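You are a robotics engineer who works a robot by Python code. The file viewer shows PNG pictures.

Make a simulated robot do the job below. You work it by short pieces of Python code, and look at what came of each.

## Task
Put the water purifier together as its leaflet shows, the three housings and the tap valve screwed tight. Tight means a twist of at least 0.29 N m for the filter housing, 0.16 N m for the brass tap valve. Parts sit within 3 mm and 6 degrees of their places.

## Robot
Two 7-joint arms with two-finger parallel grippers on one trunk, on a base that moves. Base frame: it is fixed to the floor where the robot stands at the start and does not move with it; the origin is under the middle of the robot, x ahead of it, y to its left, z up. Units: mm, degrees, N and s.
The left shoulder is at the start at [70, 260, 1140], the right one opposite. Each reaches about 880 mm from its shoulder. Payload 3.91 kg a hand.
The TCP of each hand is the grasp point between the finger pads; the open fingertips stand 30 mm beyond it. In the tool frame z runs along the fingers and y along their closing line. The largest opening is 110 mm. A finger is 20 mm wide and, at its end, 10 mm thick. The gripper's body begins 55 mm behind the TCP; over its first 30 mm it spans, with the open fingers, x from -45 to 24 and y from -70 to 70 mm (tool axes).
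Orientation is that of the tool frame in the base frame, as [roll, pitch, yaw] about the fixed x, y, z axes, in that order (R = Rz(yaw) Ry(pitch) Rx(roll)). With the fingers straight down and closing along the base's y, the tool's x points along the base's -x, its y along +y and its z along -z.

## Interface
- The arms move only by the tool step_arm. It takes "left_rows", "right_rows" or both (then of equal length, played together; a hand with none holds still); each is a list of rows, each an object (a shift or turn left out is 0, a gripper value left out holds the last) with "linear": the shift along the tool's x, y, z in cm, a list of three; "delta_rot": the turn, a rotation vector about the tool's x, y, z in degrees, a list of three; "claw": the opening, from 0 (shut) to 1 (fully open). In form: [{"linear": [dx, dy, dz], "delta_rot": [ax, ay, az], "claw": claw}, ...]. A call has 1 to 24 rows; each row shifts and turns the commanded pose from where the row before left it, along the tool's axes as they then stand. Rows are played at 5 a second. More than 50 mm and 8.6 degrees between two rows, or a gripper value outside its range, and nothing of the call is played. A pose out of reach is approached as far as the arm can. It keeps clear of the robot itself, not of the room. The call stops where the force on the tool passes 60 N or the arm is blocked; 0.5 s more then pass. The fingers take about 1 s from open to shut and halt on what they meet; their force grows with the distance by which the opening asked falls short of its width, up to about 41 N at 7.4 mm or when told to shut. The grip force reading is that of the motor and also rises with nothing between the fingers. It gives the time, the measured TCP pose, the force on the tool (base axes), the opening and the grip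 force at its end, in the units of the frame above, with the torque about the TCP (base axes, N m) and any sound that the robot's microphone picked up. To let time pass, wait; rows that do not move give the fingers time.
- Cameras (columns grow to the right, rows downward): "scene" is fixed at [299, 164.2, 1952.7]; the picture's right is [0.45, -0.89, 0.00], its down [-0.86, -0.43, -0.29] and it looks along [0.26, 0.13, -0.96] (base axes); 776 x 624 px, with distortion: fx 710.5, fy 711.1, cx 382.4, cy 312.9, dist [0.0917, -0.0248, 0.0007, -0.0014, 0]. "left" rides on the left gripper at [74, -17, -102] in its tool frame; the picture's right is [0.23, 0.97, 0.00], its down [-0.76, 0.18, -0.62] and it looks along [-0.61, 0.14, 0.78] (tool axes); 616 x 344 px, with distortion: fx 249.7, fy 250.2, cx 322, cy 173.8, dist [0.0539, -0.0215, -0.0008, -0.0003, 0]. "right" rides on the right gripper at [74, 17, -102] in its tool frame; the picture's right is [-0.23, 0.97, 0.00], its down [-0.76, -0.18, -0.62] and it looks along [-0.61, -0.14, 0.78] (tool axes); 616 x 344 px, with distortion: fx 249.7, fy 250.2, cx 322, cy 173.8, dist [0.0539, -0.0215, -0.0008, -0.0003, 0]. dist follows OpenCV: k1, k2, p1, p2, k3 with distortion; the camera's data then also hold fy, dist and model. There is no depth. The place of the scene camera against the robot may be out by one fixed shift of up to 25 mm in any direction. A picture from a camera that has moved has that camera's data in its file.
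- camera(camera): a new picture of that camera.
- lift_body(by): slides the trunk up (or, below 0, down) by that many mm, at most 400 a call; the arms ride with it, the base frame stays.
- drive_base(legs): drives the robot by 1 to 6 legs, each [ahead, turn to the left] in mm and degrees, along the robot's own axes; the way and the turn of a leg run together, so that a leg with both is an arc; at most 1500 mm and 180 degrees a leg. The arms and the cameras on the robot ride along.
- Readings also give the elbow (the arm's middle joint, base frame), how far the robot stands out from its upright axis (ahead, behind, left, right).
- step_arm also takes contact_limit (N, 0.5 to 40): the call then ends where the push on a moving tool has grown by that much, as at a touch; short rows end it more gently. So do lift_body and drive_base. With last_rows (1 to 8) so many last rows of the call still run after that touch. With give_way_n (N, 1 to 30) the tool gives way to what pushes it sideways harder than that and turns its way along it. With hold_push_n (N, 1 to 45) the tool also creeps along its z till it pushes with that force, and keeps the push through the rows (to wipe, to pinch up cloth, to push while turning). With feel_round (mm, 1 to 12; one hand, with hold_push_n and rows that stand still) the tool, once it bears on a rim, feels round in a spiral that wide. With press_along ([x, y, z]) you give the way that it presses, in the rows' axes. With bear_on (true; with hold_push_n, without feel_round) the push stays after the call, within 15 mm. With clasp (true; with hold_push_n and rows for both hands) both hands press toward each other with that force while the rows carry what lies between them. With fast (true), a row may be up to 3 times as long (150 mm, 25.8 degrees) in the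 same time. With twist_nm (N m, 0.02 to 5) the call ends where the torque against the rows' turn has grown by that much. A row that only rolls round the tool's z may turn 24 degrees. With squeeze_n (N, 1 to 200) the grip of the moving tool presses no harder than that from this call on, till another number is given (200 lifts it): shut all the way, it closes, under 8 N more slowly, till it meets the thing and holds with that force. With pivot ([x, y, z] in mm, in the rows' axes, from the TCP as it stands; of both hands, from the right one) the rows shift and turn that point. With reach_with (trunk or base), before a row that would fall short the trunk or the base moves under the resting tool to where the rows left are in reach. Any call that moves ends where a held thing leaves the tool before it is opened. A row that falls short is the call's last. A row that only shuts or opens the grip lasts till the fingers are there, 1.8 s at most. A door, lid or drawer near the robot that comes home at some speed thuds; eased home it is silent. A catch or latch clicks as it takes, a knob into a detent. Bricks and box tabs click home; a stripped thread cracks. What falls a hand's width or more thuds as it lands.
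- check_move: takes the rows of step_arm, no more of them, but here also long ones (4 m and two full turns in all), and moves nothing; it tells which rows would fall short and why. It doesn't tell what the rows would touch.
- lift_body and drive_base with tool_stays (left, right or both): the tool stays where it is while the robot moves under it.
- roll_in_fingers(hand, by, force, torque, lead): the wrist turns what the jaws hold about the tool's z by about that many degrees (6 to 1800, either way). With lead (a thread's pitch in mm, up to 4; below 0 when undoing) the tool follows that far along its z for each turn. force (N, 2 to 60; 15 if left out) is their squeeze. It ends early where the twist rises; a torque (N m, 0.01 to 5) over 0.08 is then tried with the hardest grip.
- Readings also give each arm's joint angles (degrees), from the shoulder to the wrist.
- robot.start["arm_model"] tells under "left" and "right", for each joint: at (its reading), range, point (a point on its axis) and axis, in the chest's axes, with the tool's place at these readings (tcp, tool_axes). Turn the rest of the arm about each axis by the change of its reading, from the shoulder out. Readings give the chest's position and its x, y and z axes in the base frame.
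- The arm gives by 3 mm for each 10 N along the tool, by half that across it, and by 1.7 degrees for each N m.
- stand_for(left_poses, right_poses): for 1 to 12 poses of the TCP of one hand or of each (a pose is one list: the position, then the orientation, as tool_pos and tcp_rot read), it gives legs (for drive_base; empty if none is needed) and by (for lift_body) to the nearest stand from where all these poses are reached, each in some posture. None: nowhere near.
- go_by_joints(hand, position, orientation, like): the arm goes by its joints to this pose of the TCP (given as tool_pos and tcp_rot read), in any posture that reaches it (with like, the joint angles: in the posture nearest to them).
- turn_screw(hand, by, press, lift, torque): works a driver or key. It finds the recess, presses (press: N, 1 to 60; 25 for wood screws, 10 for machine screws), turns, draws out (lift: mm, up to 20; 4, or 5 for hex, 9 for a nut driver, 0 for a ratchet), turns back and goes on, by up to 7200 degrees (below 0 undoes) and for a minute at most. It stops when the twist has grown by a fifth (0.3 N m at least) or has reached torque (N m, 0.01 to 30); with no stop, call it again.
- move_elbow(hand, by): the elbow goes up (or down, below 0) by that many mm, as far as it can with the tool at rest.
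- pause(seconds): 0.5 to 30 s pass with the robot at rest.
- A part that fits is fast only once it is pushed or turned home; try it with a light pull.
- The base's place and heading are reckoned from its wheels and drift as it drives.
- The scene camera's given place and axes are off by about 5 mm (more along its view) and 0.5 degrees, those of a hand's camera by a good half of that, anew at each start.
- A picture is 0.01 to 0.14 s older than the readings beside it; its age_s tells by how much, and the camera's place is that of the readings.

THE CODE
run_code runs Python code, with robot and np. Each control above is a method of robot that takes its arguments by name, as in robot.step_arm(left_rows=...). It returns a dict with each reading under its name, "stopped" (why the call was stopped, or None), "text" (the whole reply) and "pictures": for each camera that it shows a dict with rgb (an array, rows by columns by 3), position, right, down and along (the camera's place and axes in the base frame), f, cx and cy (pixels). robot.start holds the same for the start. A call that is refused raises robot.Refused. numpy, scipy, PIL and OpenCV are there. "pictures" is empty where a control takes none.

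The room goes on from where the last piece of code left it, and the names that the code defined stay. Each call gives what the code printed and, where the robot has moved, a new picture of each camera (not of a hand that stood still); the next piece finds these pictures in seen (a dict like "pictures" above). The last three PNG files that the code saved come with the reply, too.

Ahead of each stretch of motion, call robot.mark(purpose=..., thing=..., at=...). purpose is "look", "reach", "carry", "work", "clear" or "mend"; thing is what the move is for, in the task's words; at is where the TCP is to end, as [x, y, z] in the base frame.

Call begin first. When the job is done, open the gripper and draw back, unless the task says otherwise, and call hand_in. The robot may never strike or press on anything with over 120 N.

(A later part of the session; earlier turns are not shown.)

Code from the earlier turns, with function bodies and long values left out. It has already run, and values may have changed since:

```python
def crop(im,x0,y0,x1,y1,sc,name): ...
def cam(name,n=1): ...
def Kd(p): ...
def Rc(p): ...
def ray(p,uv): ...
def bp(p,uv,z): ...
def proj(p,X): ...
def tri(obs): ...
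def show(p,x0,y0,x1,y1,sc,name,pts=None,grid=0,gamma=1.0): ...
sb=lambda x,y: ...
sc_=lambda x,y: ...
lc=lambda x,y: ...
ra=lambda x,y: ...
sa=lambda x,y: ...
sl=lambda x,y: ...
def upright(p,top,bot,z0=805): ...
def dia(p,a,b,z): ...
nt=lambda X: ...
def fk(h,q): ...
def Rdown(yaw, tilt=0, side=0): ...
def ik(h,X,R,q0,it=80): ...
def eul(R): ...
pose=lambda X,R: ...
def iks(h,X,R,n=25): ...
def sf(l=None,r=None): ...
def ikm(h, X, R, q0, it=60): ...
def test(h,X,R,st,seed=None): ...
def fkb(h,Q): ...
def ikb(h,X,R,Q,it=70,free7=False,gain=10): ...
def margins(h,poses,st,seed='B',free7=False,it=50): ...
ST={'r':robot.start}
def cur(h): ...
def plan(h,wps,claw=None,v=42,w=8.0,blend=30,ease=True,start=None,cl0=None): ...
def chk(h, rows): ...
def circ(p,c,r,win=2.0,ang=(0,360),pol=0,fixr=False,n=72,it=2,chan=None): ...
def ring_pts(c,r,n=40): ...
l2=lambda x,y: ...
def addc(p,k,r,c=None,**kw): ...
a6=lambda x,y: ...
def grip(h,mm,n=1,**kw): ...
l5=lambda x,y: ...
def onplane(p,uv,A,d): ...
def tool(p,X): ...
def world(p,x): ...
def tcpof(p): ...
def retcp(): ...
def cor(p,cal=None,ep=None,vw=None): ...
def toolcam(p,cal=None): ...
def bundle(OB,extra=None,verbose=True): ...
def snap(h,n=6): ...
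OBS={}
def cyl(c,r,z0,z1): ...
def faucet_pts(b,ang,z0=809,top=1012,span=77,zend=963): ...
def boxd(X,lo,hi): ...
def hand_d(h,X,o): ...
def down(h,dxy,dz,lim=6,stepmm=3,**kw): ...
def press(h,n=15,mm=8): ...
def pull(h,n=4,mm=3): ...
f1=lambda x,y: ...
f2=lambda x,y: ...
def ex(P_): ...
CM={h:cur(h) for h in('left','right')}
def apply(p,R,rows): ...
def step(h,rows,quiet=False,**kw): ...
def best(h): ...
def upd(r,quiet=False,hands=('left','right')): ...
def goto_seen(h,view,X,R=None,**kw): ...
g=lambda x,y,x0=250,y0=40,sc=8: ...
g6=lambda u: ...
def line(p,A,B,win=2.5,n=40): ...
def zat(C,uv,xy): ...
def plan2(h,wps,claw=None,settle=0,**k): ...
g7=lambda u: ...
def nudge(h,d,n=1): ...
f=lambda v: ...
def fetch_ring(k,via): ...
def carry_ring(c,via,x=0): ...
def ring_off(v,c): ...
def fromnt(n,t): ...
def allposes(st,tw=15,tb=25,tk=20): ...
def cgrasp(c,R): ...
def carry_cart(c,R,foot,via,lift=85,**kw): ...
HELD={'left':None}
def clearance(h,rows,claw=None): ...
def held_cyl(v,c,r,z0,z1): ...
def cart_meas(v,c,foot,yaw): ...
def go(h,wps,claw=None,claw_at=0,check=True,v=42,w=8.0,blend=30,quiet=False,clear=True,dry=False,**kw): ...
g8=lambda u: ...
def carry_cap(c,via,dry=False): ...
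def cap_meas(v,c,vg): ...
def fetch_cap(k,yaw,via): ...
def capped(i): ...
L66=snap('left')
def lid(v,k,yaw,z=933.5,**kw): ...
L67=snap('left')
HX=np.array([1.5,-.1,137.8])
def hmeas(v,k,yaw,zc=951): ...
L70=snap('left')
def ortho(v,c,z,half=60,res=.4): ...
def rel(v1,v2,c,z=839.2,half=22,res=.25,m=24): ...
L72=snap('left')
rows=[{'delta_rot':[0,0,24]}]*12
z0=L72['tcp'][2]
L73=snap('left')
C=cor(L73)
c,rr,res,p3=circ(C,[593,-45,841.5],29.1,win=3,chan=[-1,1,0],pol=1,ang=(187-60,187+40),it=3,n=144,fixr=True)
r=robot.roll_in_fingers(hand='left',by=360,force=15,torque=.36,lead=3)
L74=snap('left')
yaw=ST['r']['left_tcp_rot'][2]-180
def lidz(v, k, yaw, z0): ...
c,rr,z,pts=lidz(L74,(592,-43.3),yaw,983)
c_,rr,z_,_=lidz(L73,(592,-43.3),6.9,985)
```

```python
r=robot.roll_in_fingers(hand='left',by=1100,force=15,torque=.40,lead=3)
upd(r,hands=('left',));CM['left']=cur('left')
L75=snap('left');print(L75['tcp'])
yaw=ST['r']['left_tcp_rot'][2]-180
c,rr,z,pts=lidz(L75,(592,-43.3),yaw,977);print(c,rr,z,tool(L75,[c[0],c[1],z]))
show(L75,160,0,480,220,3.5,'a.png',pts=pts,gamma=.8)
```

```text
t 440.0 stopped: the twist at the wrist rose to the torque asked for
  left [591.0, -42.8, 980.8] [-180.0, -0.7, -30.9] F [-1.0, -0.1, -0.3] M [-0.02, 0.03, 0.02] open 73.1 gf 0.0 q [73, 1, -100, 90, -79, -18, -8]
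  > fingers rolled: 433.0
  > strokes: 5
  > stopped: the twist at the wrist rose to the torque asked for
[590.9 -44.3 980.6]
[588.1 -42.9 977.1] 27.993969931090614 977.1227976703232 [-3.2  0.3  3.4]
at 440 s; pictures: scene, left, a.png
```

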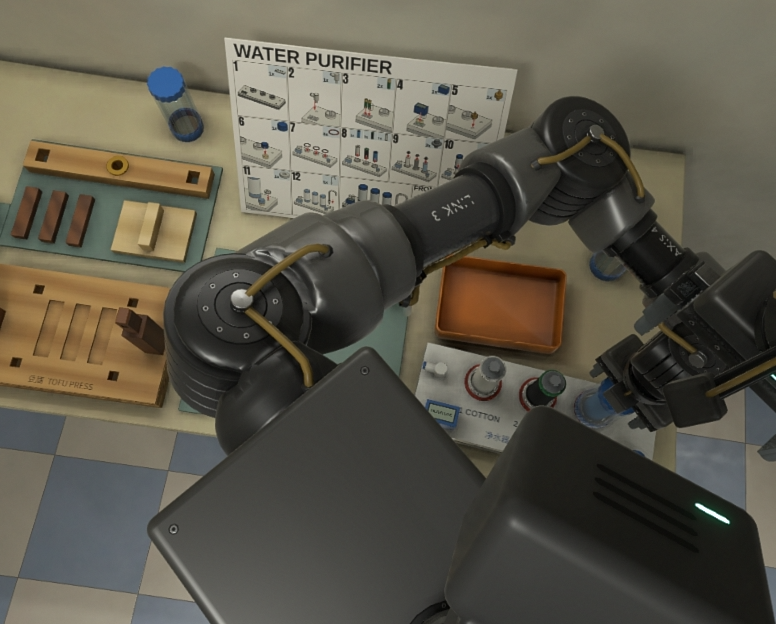

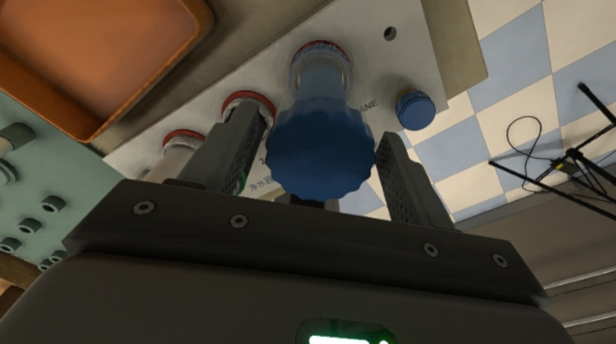

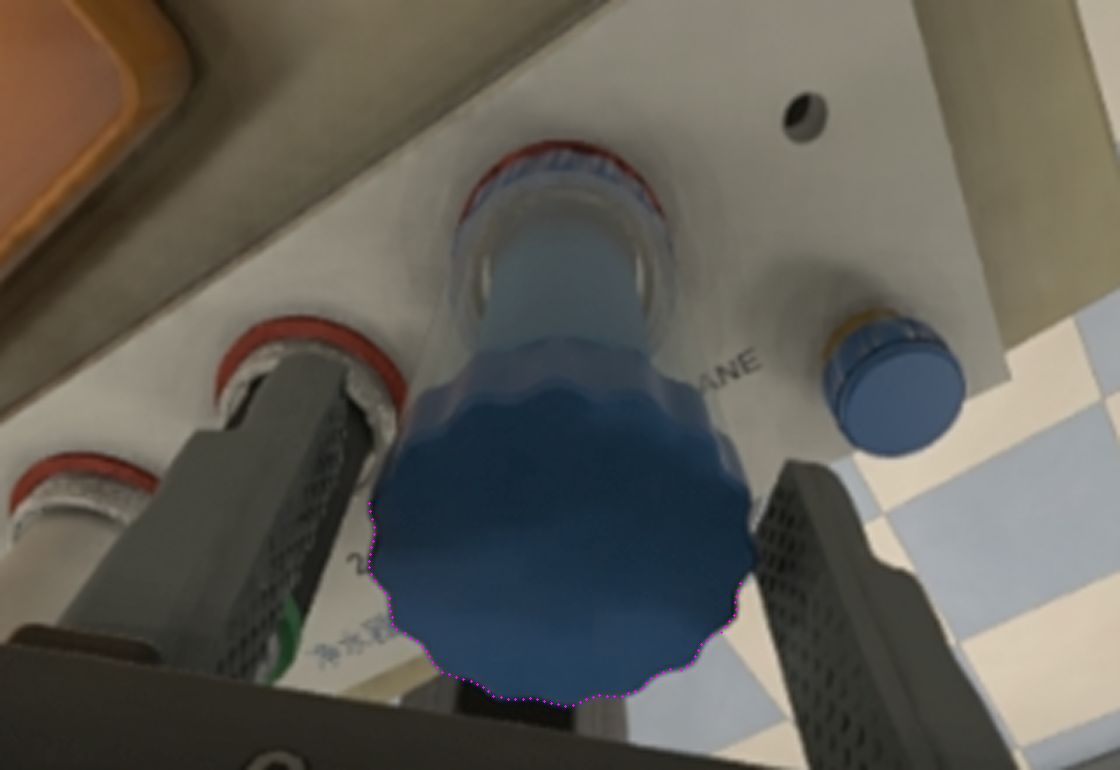

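```python
def plate_fit(v,yaw,show_=True):
    C=cor(v);o={}
    return o
C=cor(L75);yaw=149.1
c,rr,res,p2=circ(C,bp(C,(390,33),839.2),5.4,win=2.5,pol=1,it=3);print('hole',c,rr,res);hf=c
c2,rr,res,p1=circ(C,[574.5,40,841.5],29.1,win=4,chan=[-1,1,0],pol=1,ang=(-110,40),it=3,n=144,fixr=True);print('ring2',c2,rr,res)
c1,rr,res,p0=circ(C,[557.5,124.5,841.5],29.1,win=4,chan=[-1,1,0],pol=1,ang=(-90,10),it=3,n=144,fixr=True);print('ring1',c1,rr,res)
c3,rr,res,p3=circ(C,[591,-44,841.5],29.1,win=3,chan=[-1,1,0],pol=1,ang=(-31-55,-31+55),it=3,n=144,fixr=True);print('ring3',c3,res)
for z in (974,976,978,980):
    c,rr,res,pts=lid(L75,(588.5,-43),yaw,z=z);print(z,c,rr)
show(L75,270,10,380,110,9,'b.png',gamma=.7,pts=p3)
S=snap('scene');show(S,400,320,680,480,4,'a.png')
```

```text
hole [ 604.9 -111.3  839.2] 5.372914964290263 0.08690021305101459
ring2 [572.5  39.3 841.5] 29.1 0.10448486033254945
ring1 [554.8 123.4 841.5] 29.1 0.10147504205471591
ring3 [591.8 -44.6 841.5] 0.1061542129456221
974 [586.  -42.3 974. ] 28.84828619460738
976 [587.4 -42.7 976. ] 28.318733551942536
978 [588.7 -43.2 978. ] 27.773941168282114
980 [590.  -43.7 980. ] 27.25712722200806
at 440 s; pictures: b.png, a.png
```

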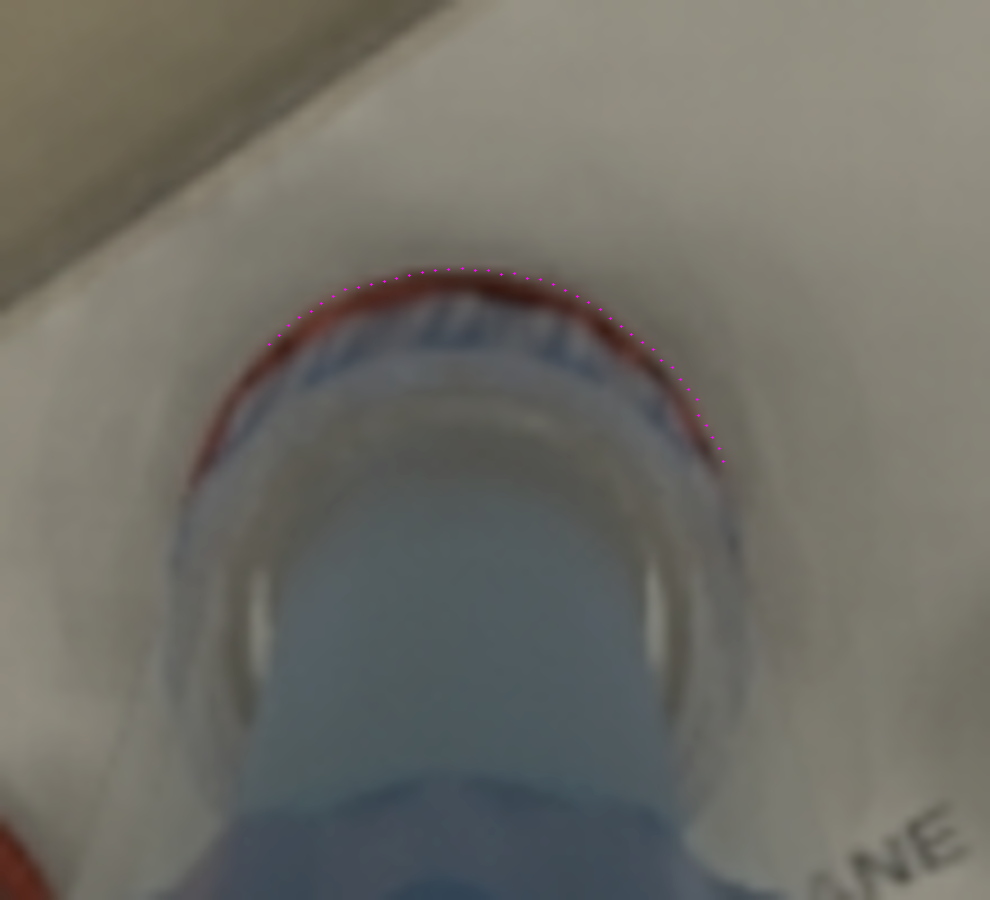

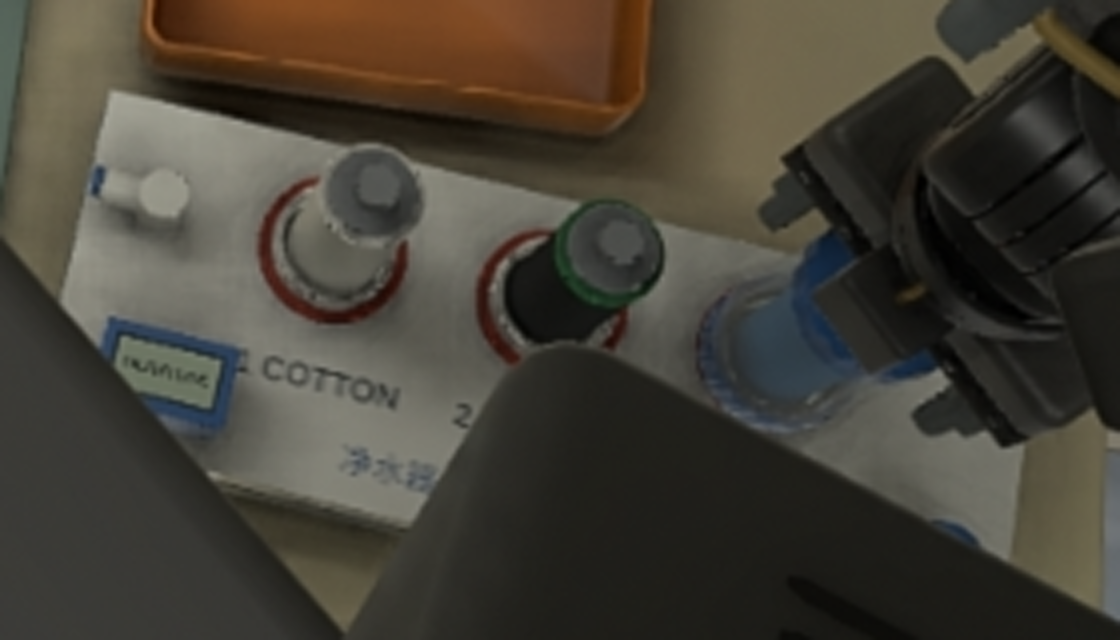

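```python
for v in (L66,L67,L70):
    c,rr,res,pts=circ(cor(v),[843.5,13.8,933.5],28.2,win=4,chan=[-1,0,1],pol=-1,ang=(-60,110),it=3,n=144);print(c,rr,res)
HELD.pop('left',None);OBS.pop('c3');H3=cyl((590.5,-44.3),29.5,843,979);hA=OBS.pop('hA')
robot.mark(purpose='reach',thing='filter housing',at=[843.5,13.8,985])
p,R=best('left')
wp=[(p+[0,0,50],None),([700,-20,1035],Rdown(-140)),([843.5,13.8,985],Rdown(-62))]
go('left',wp,dry=True)
```

```text
[844.5  15.2 933.5] 28.403240841510726 0.4868630575792494
[843.5  15.5 933.5] 28.18713928669666 0.47245858220050074
[844.2  14.2 933.5] 28.534439053144016 0.4454527746110237
21 every row is in reach
clearance {'c2': 31}
at 440 s; pictures: scene
```

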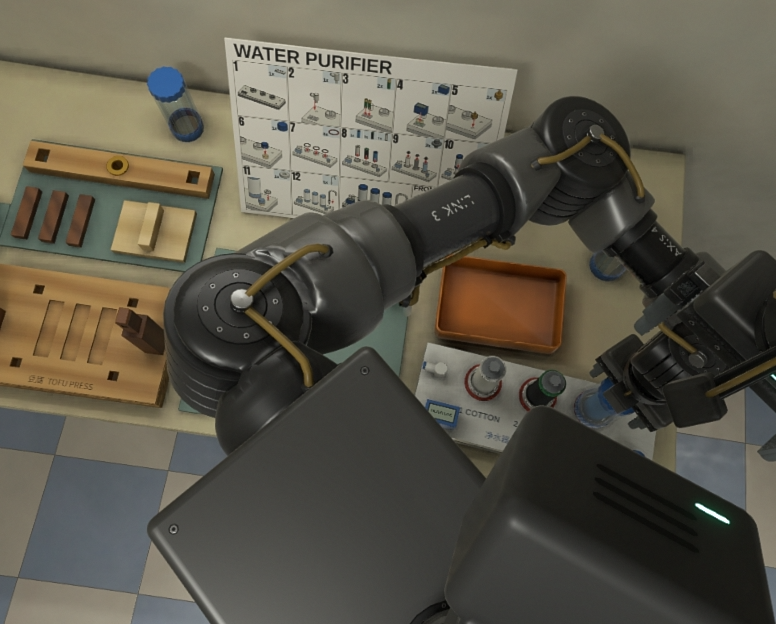

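```python
wp=[(p+[0,0,58],None),([700,-20,1038],Rdown(-140)),([844,14.8,984],Rdown(-62))]
r=go('left',wp,blend=22)
OBS['h3']=H3
L76=snap('left');c,rr,res,pts=lid(L76,(844,14.8),-62);print(c,rr,res,L76['tcp'])
show(L76,0,0,616,344,2,'a.png',pts=pts)
S=snap('scene');show(S,400,320,680,480,4,'b.png')
```

```text
clearance {'c2': 31}
t 444.7 stopped: no
  left [843.8, 13.2, 985.0] [179.8, -0.3, 117.9] F [-0.4, -0.3, 0.2] M [0.03, -0.01, 0.01] open 73.1 gf 0.1 q [76, 4, -100, 36, -72, 0, 86]
   landed off [-0.2 -1.6  1. ] [ 0.4 -0.  -0.1]
[843.2  15.5 933.5] 28.501756748448628 0.4567604017487774 [843.9  12.5 985.1]
at 445 s; pictures: scene, left, a.png, b.png
```

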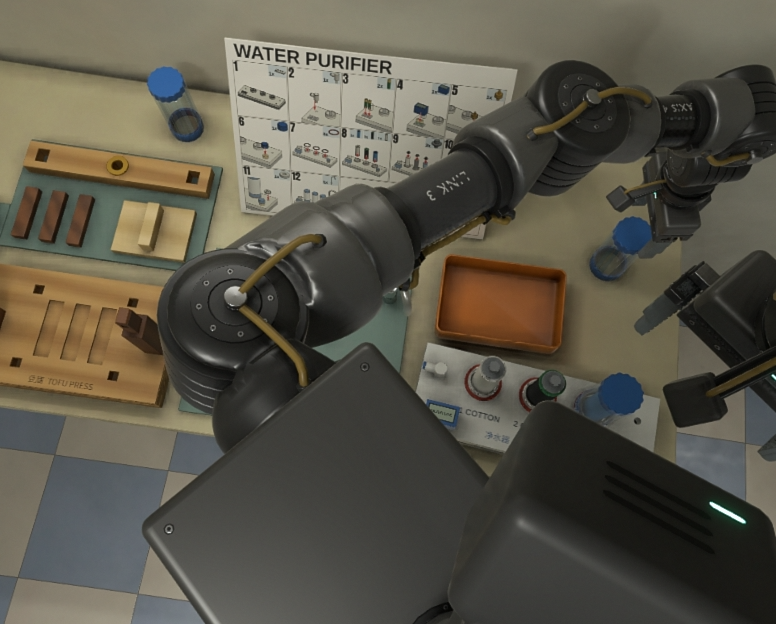

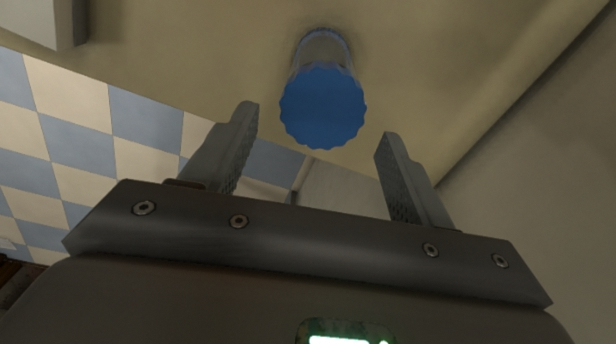

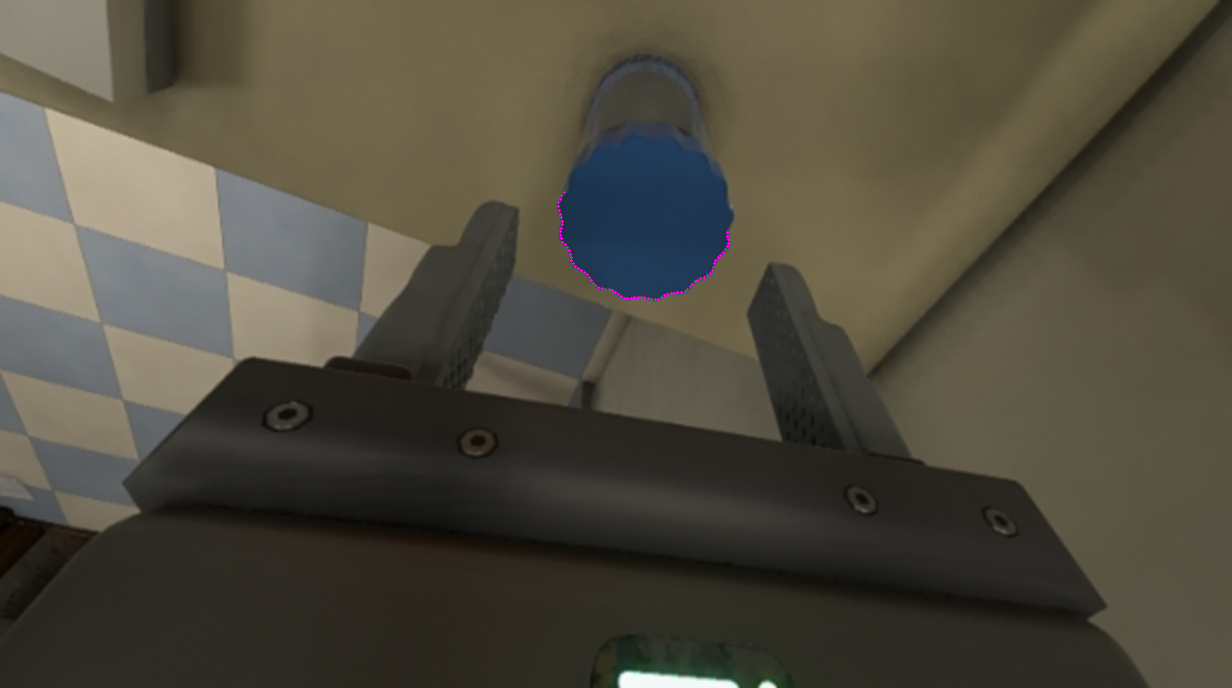

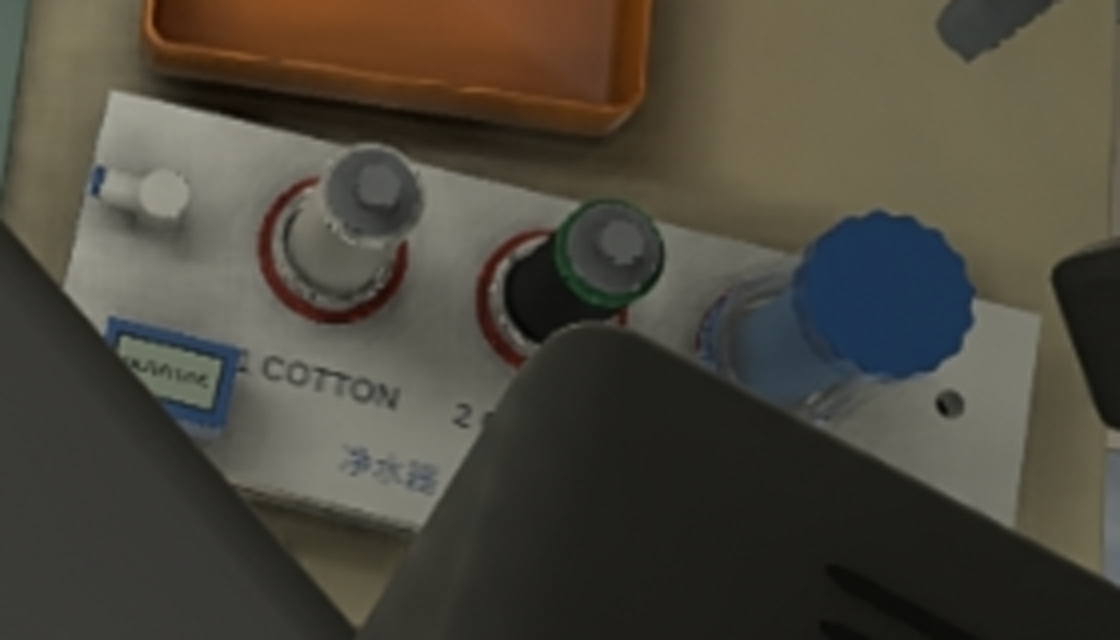

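```python
r=goto_seen('left',L76,[843.1,15.7,939],Rdown(-62),v=25)
r=grip('left',0,squeeze_n=30)
L77=snap('left')
def hgrip(v,k,yaw):
    c,rr,res,pts=lid(v,k,yaw);print('lid',c,rr,res,tool(v,c))
    c2,r2,res2,pts2=circ(cor(v),[c[0],c[1],800.5],29.5,win=3,chan=[-1,0,1],pol=-1,ang=(yaw+180-70,yaw+180+70),it=3,n=144,fixr=True)
    print('foot',c2,r2,res2,tool(v,c2));return tool(v,c),tool(v,c2),np.r_[pts,pts2]
a,b,pts=hgrip(L77,(843,15.5),-62)
show(L77,240,20,400,200,5,'a.png',pts=pts,gamma=.8)
```

```text
clearance {}
t 445.9 stopped: no
  left [844.0, 16.9, 937.3] [180.0, -0.1, 117.8] F [0.5, -0.5, 0.0] M [-0.01, 0.0, 0.01] open 73.1 gf 0.2 q [72, -1, -107, 26, -66, 7, 82]
   landed off [ 0.9 -0.5 -0.9] [ 0.1  0.  -0.2]
t 447.7 stopped: no
  left [844.5, 16.2, 938.3] [179.7, -0.1, 117.7] F [-0.3, 0.4, 0.0] M [0.02, -0.06, 0.03] open 56.9 gf 24.5 q [72, -1, -107, 26, -66, 6, 82]
lid [844.9  15.6 933.5] 28.57302054288187 0.4192294777523955 [-0.7  0.1  4.9]
foot [844.1  15.2 800.5] 29.5 0.29912013135464655 [ -0.9  -1.4 137.9]
at 448 s; pictures: scene, left, a.png
```

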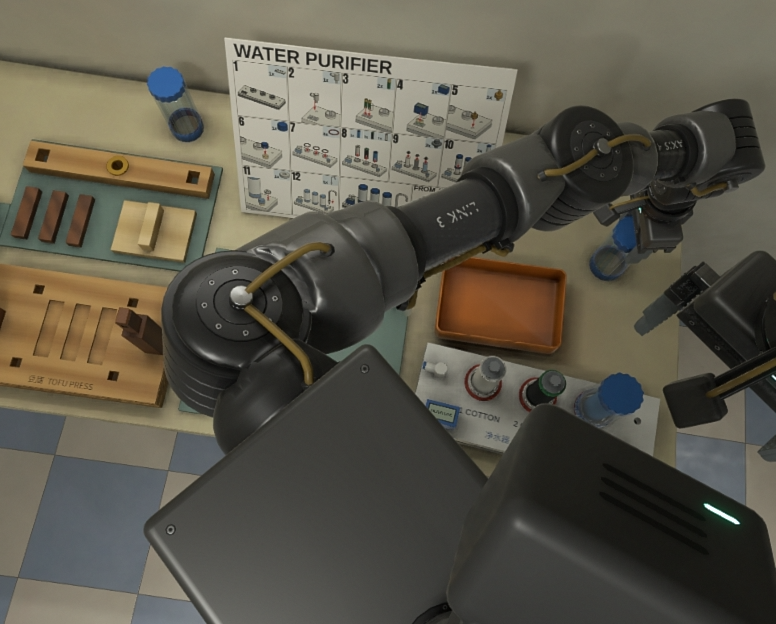

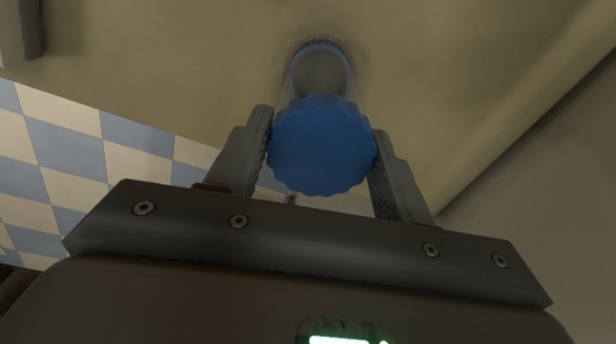

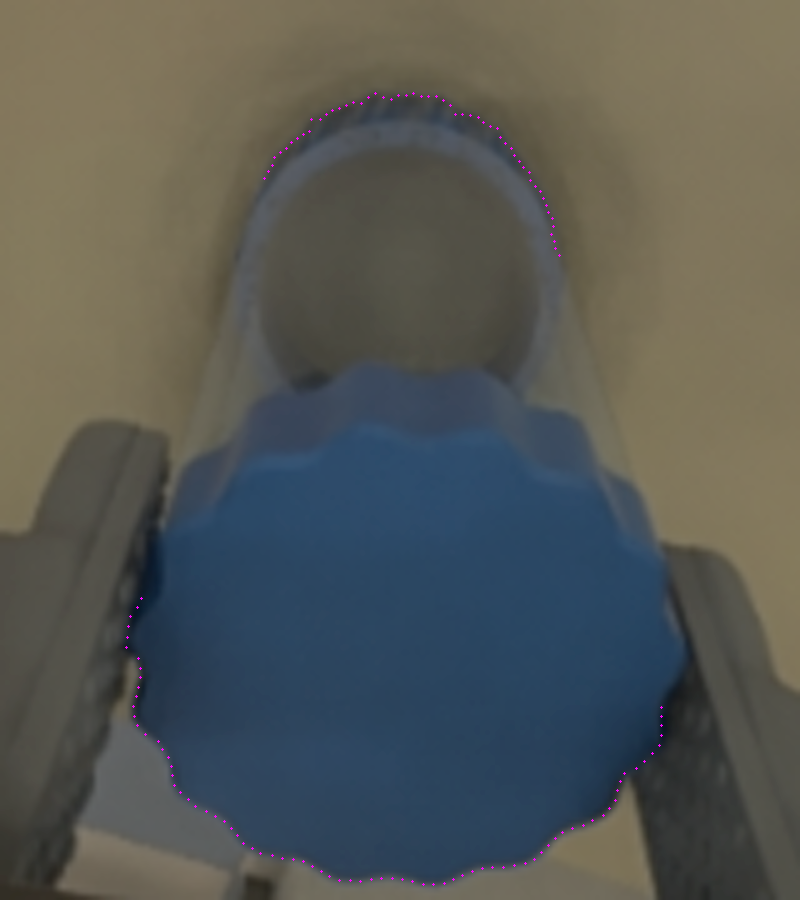

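```python
HELD['left']=held_cyl(L77,[844.3,15.4],30,801,933)
HX=np.array([-.8,-.5,137.9]);R=Rdown(-62);T=np.array([574.2,39.6,975])-R@HX
robot.mark(purpose='carry',thing='filter housing',at=[T[0],T[1],991])
wp=[([838,17,1010],None),([730,35,1108],None),(T,R)]
r=go('left',wp,v=38)
L78=snap('left');m=hmeas(L78,(573.5,39.6),-62)
print(world(L78,HX));show(L78,270,10,380,110,9,'b.png',gamma=.7,pts=m['pts'])
```

```text
clearance {'held-c2': 14, 'held-h3': 23}
t 450.4 stopped: no
  left [574.9, 39.8, 1114.7] [179.7, 0.0, 117.6] F [-0.3, 0.0, -1.4] M [0.02, 0.0, 0.0] open 56.9 gf 24.7 q [98, 8, -109, 124, -71, -3, 165]
   landed off [ 0.6 -0.7  1.8] [ 0.1 -0.3 -0.4]
ring [574.9  38.8 841.5] 29.14884151563 0.18486819705668012
foot inner [571.3  43.  993. ] 22.850167682702715 0.362971740734789 [  4.7  -2.6 121.8]
foot outer [574.3  39.2 993. ] 29.076526629700552 0.29641176738112485 [  0.   -1.7 121.8]
[575.8  39.1 976.9]
at 450 s; pictures: scene, left, b.png
```

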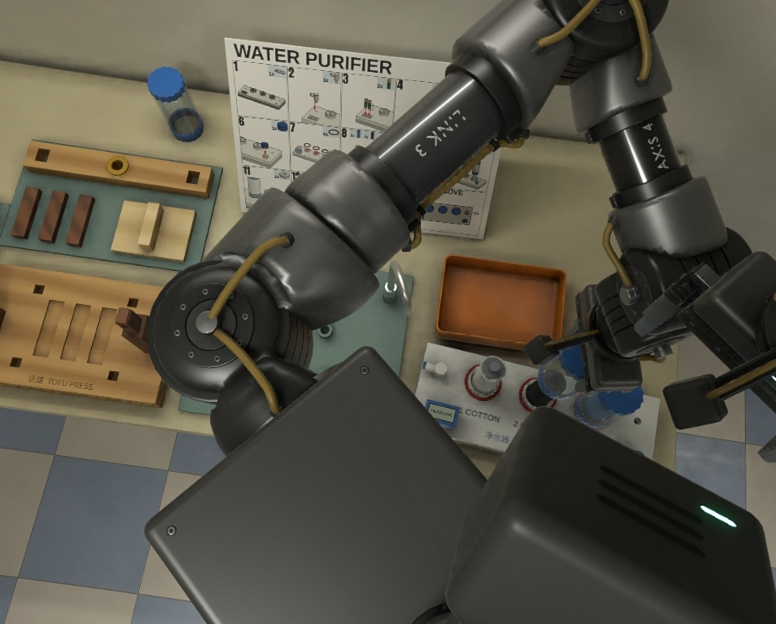

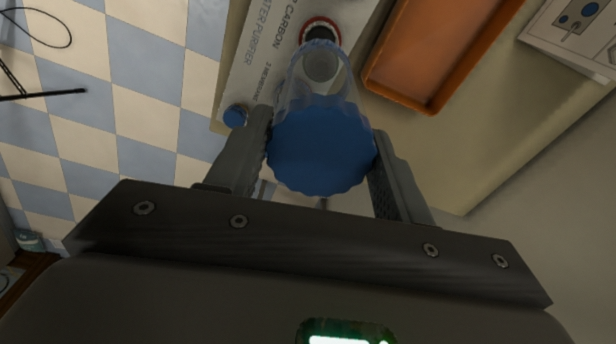

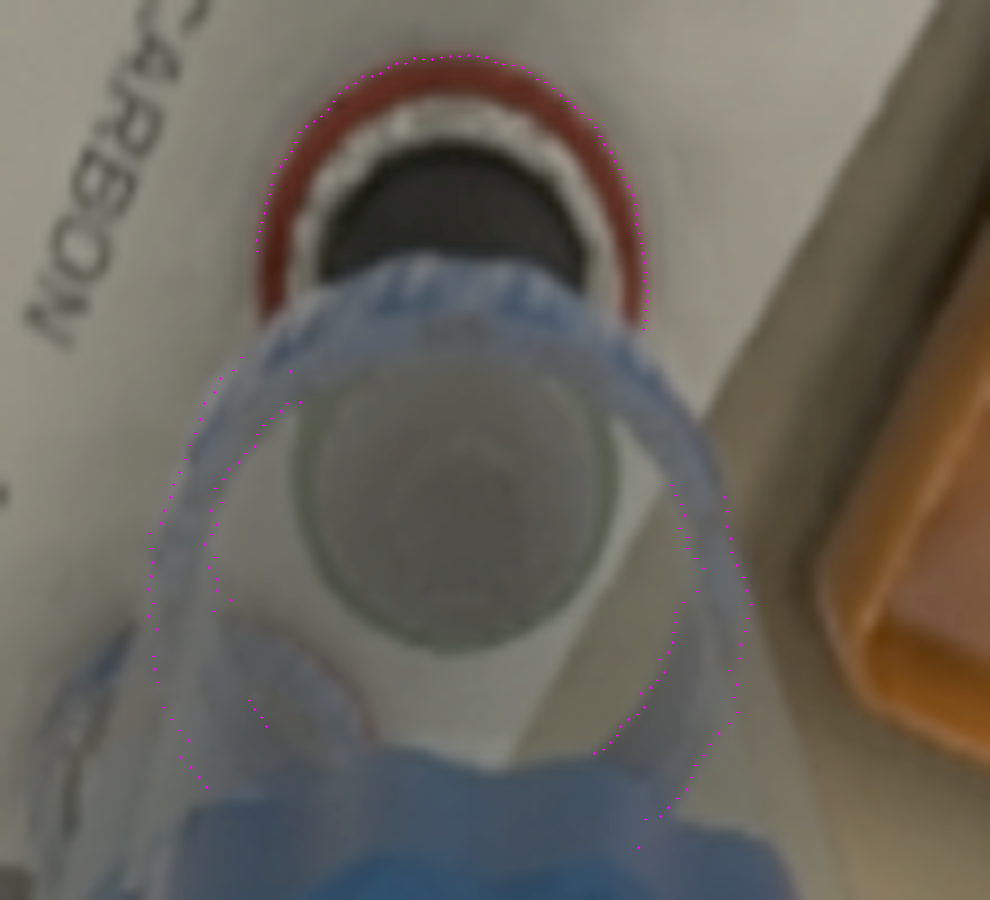

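```python
HX=np.array([-1.,-1.4,137.9]);OBS.pop('c2')
r=down('left',np.array([-.6,.6]),113,lim=5,stepmm=8)
L79=snap('left')
def hoff(v,k,yaw):
    c,rr,res,p1=circ(cor(v),[k[0],k[1],841.5],29.1,win=3,chan=[-1,1,0],pol=1,ang=(yaw+180-60,yaw+180+60),it=3,n=144,fixr=True)
    F=world(v,HX);print('ring',c,res,'foot',F,'off',c[:2]-F[:2]);return c[:2]-F[:2],p1
d,pts=hoff(L79,(574.5,39),-62)
X=bp(cor(L78),(290,20),839.2);print(rel(L78,L79,X[:2]))
show(L79,270,10,380,110,9,'b.png',gamma=.7,pts=pts)
```

```text
t 455.7 stopped: no
  left [574.0, 42.7, 1000.5] [179.8, 0.0, 117.7] F [-0.4, -0.1, -0.5] M [0.01, 0.01, 0.02] open 56.9 gf 24.3 q [84, 7, -117, 112, -66, -16, 155]
   landed off [0.1 1.8 0.5] [ 0.  -0.1 -0.2]
ring [573.5  40.2 841.5] 0.1741124925113553 foot [573.4  40.2 862.5] off [ 0.1 -0. ]
(array([-1.5,  1. ]), np.float32(0.8922391))
at 456 s; pictures: scene, left, b.png
```

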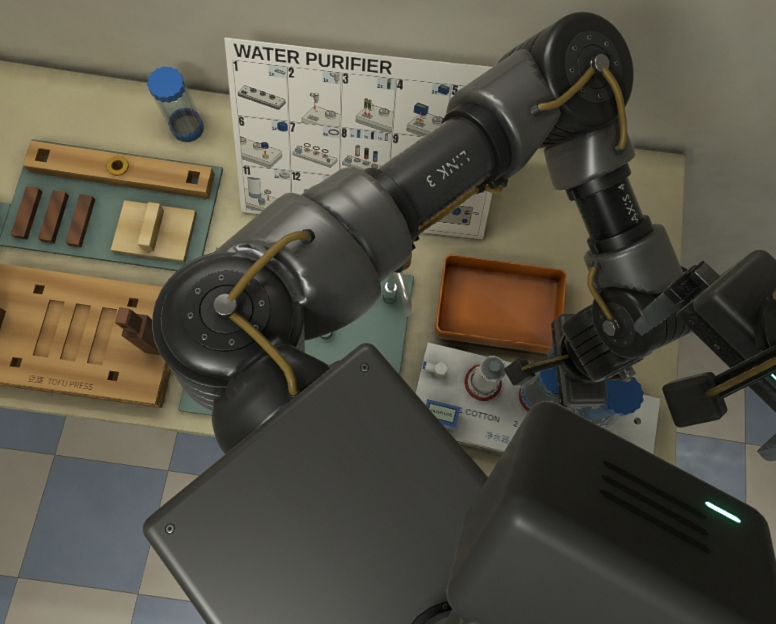

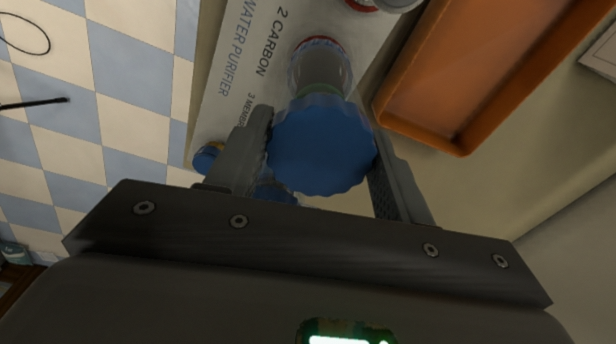

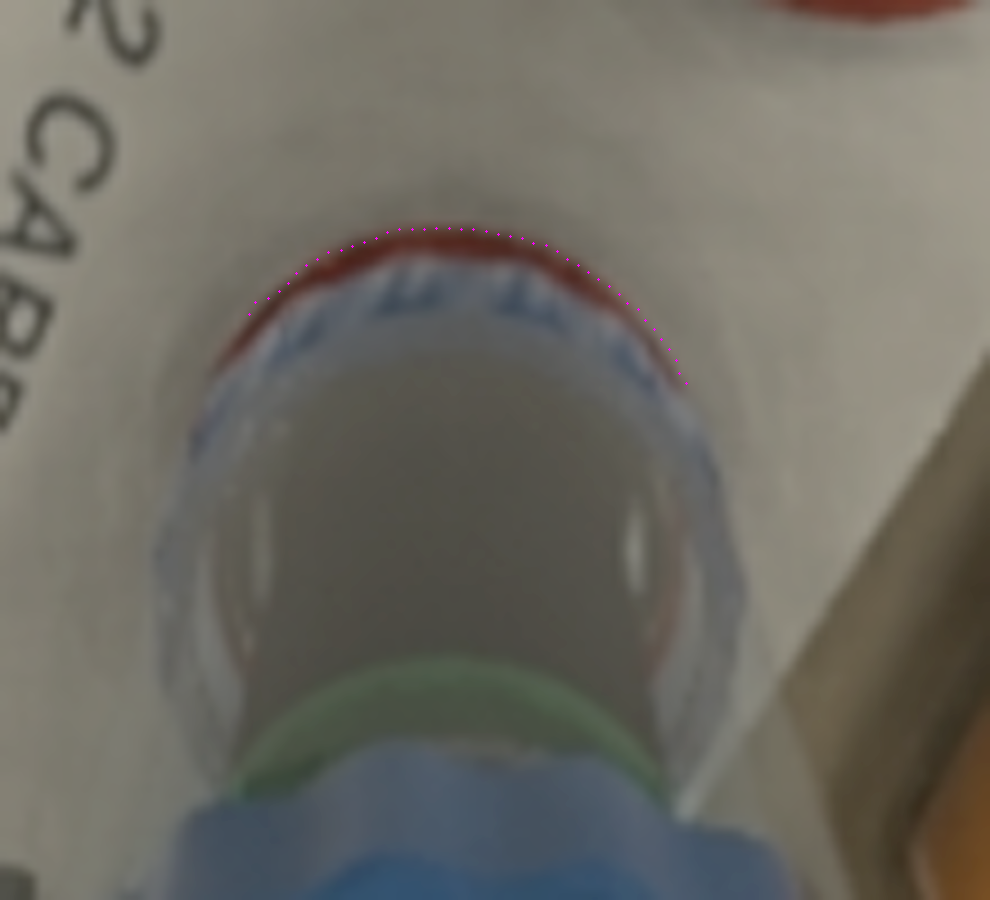

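```python
r=down('left',np.zeros(2),16,lim=8,stepmm=2)
L80=snap('left');print(world(L80,HX))
show(L80,270,10,380,110,9,'b.png',gamma=.7)
```

```text
t 457.6 stopped: stopped in row 7 (left hand): the force on the tool changed by as much as was asked; the commanded pose now lies on the row's line, as far along as the tool got
  left [574.2, 39.8, 990.1] [179.7, -0.1, 117.6] F [-0.3, -0.7, 0.8] M [0.04, -0.09, 0.0] open 57.1 gf 24.4 q [82, 7, -118, 111, -66, -17, 154]
[573.7  39.  852.6]
at 458 s; pictures: scene, left, b.png
```

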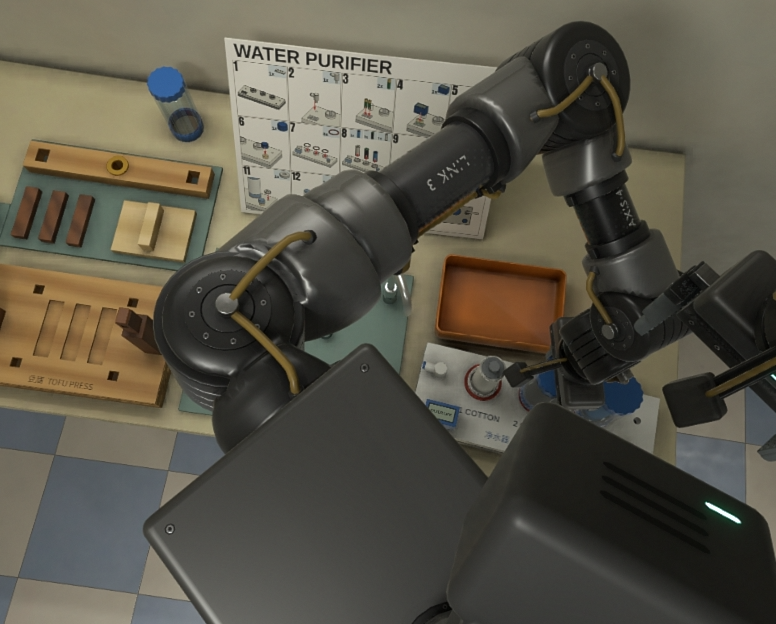

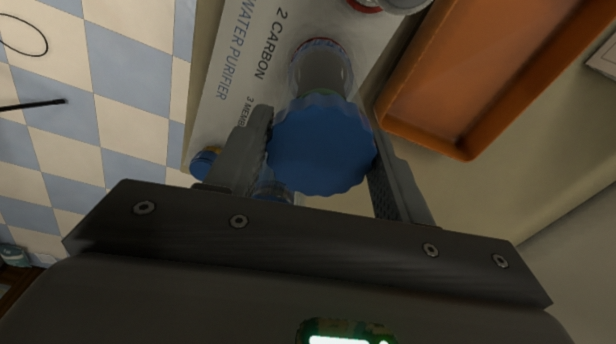

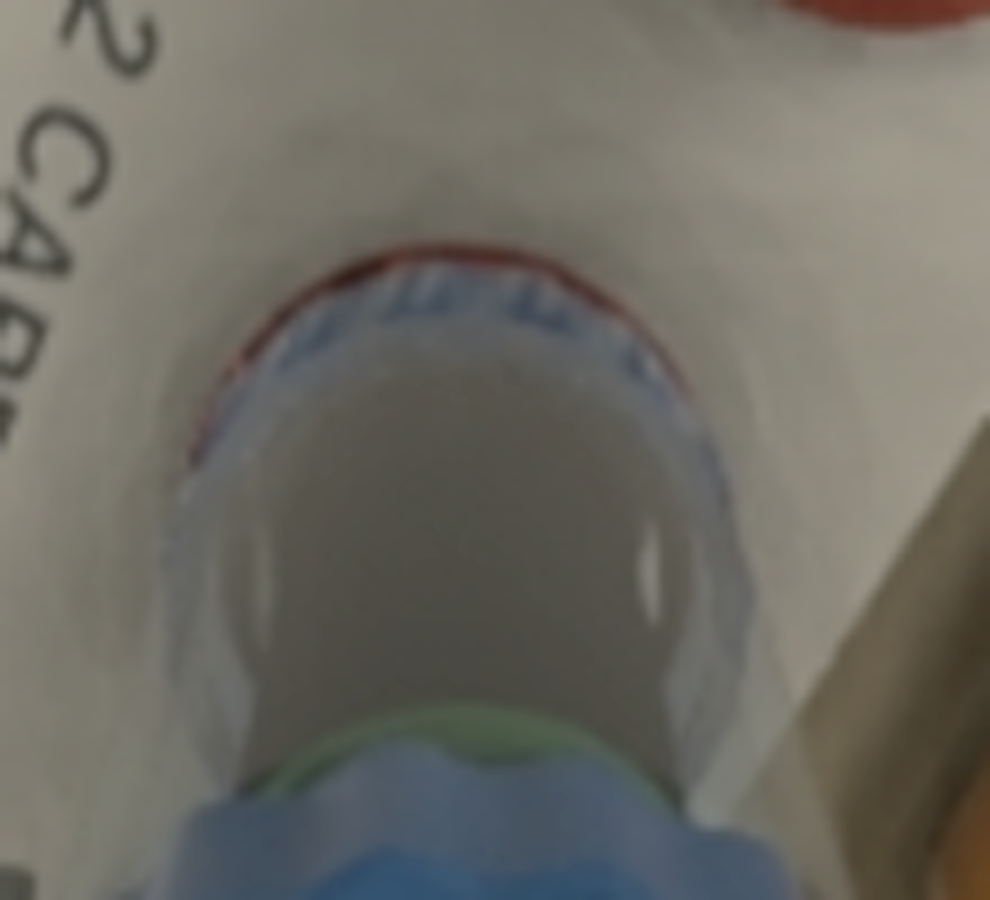

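```python
robot.mark(purpose='work',thing='filter housing',at=[574,39.5,982])
rows=[{'delta_rot':[0,0,24]}]*12
print(chk('left',rows),clearance('left',rows))
r=step('left',rows,hold_push_n=4,twist_nm=.15,pivot=[-.9,-.2,0])
L81=snap('left');print(L81['tcp'],L80['tcp'])
show(L81,0,0,616,344,2,'a.png')
```

```text
every row is in reach {'held-h3': 27, 'h3': 9, 'c1': 28}
t 460.9 stopped: no
  left [574.7, 40.4, 989.1] [179.7, 0.1, -170.3] F [0.1, 3.3, 4.0] M [0.02, 0.0, 0.03] open 57.1 gf 24.1 q [95, -4, -139, 112, -42, -12, -128]
[574.1  40.9 988.7] [573.9  40.  990.5]
at 461 s; pictures: scene, left, a.png
```

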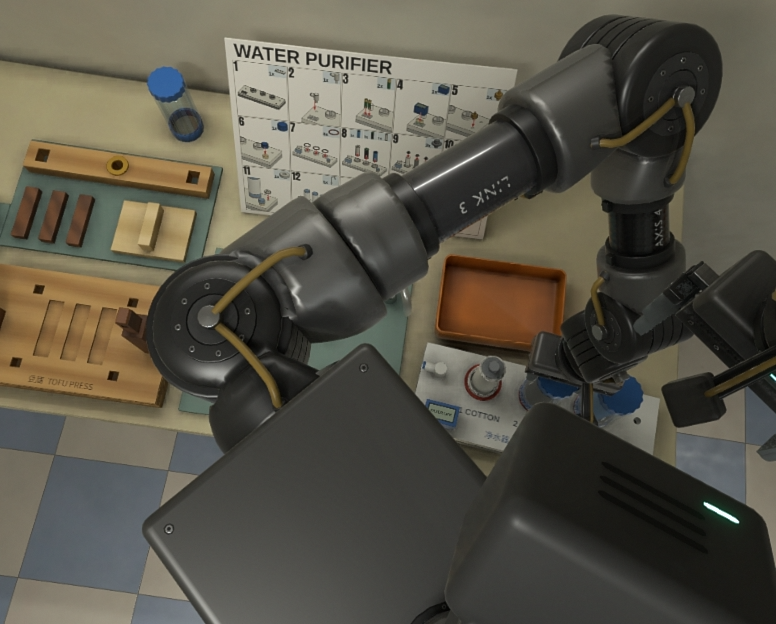

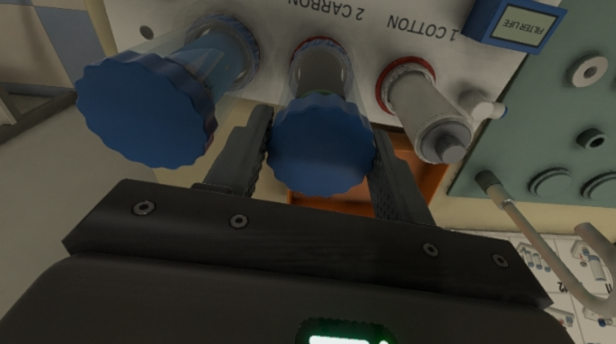

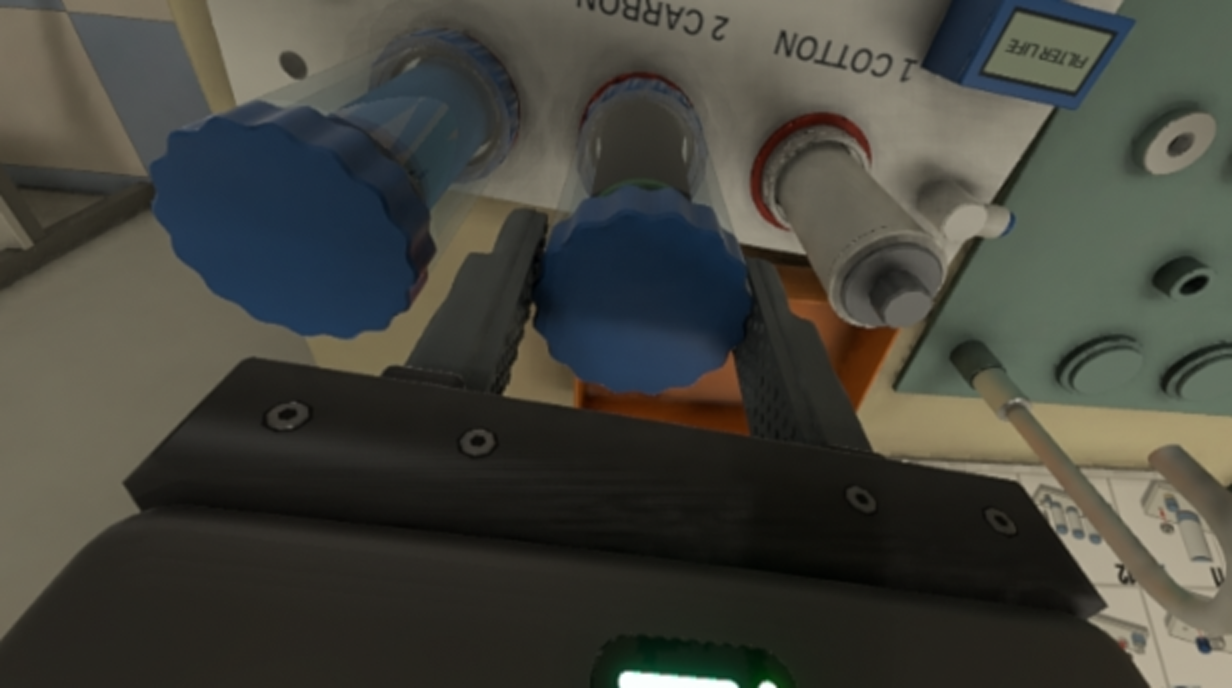

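```python
TC=toolcam(L76)
def on_x(uv,x=10):
    a=bp(TC,uv,0);o=np.array(TC['position']);d=a-o;return o+d*(x-o[0])/d[0]
print([on_x(np.array(u)/2) for u in ((480,205),(460,245),(427,248),(405,290),(360,355))])
r=robot.roll_in_fingers(hand='left',by=1200,force=15,torque=.40,lead=3)
upd(r,hands=('left',));CM['left']=cur('left')
L82=snap('left');print(L82['tcp'])
yaw=ST['r']['left_tcp_rot'][2]-180
c,rr,z,pts=lidz(L82,(574,40),yaw,977);print(c,rr,z,tool(L82,[c[0],c[1],z]))
show(L82,0,0,616,344,2,'a.png',pts=pts,gamma=.8)
```

```text
[array([ 10. , -46.2,  25.1]), array([ 10. , -45.3,   2.7]), array([ 10. , -51.2,  -1.4]), array([ 10. , -49.9, -18.5]), array([ 10. , -49.8, -38.6])]
t 526.6 stopped: the twist at the wrist rose to the torque asked for
  left [573.6, 41.4, 982.7] [180.0, -0.1, -31.9] F [-0.2, -0.1, -0.5] M [-0.02, 0.01, 0.01] open 71.9 gf 0.0 q [70, 11, -100, 108, -83, -24, 0]
  > fingers rolled: 806.0
  > strokes: 7
  > stopped: the twist at the wrist rose to the torque asked for
[573.9  40.3 982.6]
[573.   40.5 978.8] 28.004420282575115 978.8321544303595 [-0.9  0.4  3.7]
at 527 s; pictures: scene, left, a.png
```

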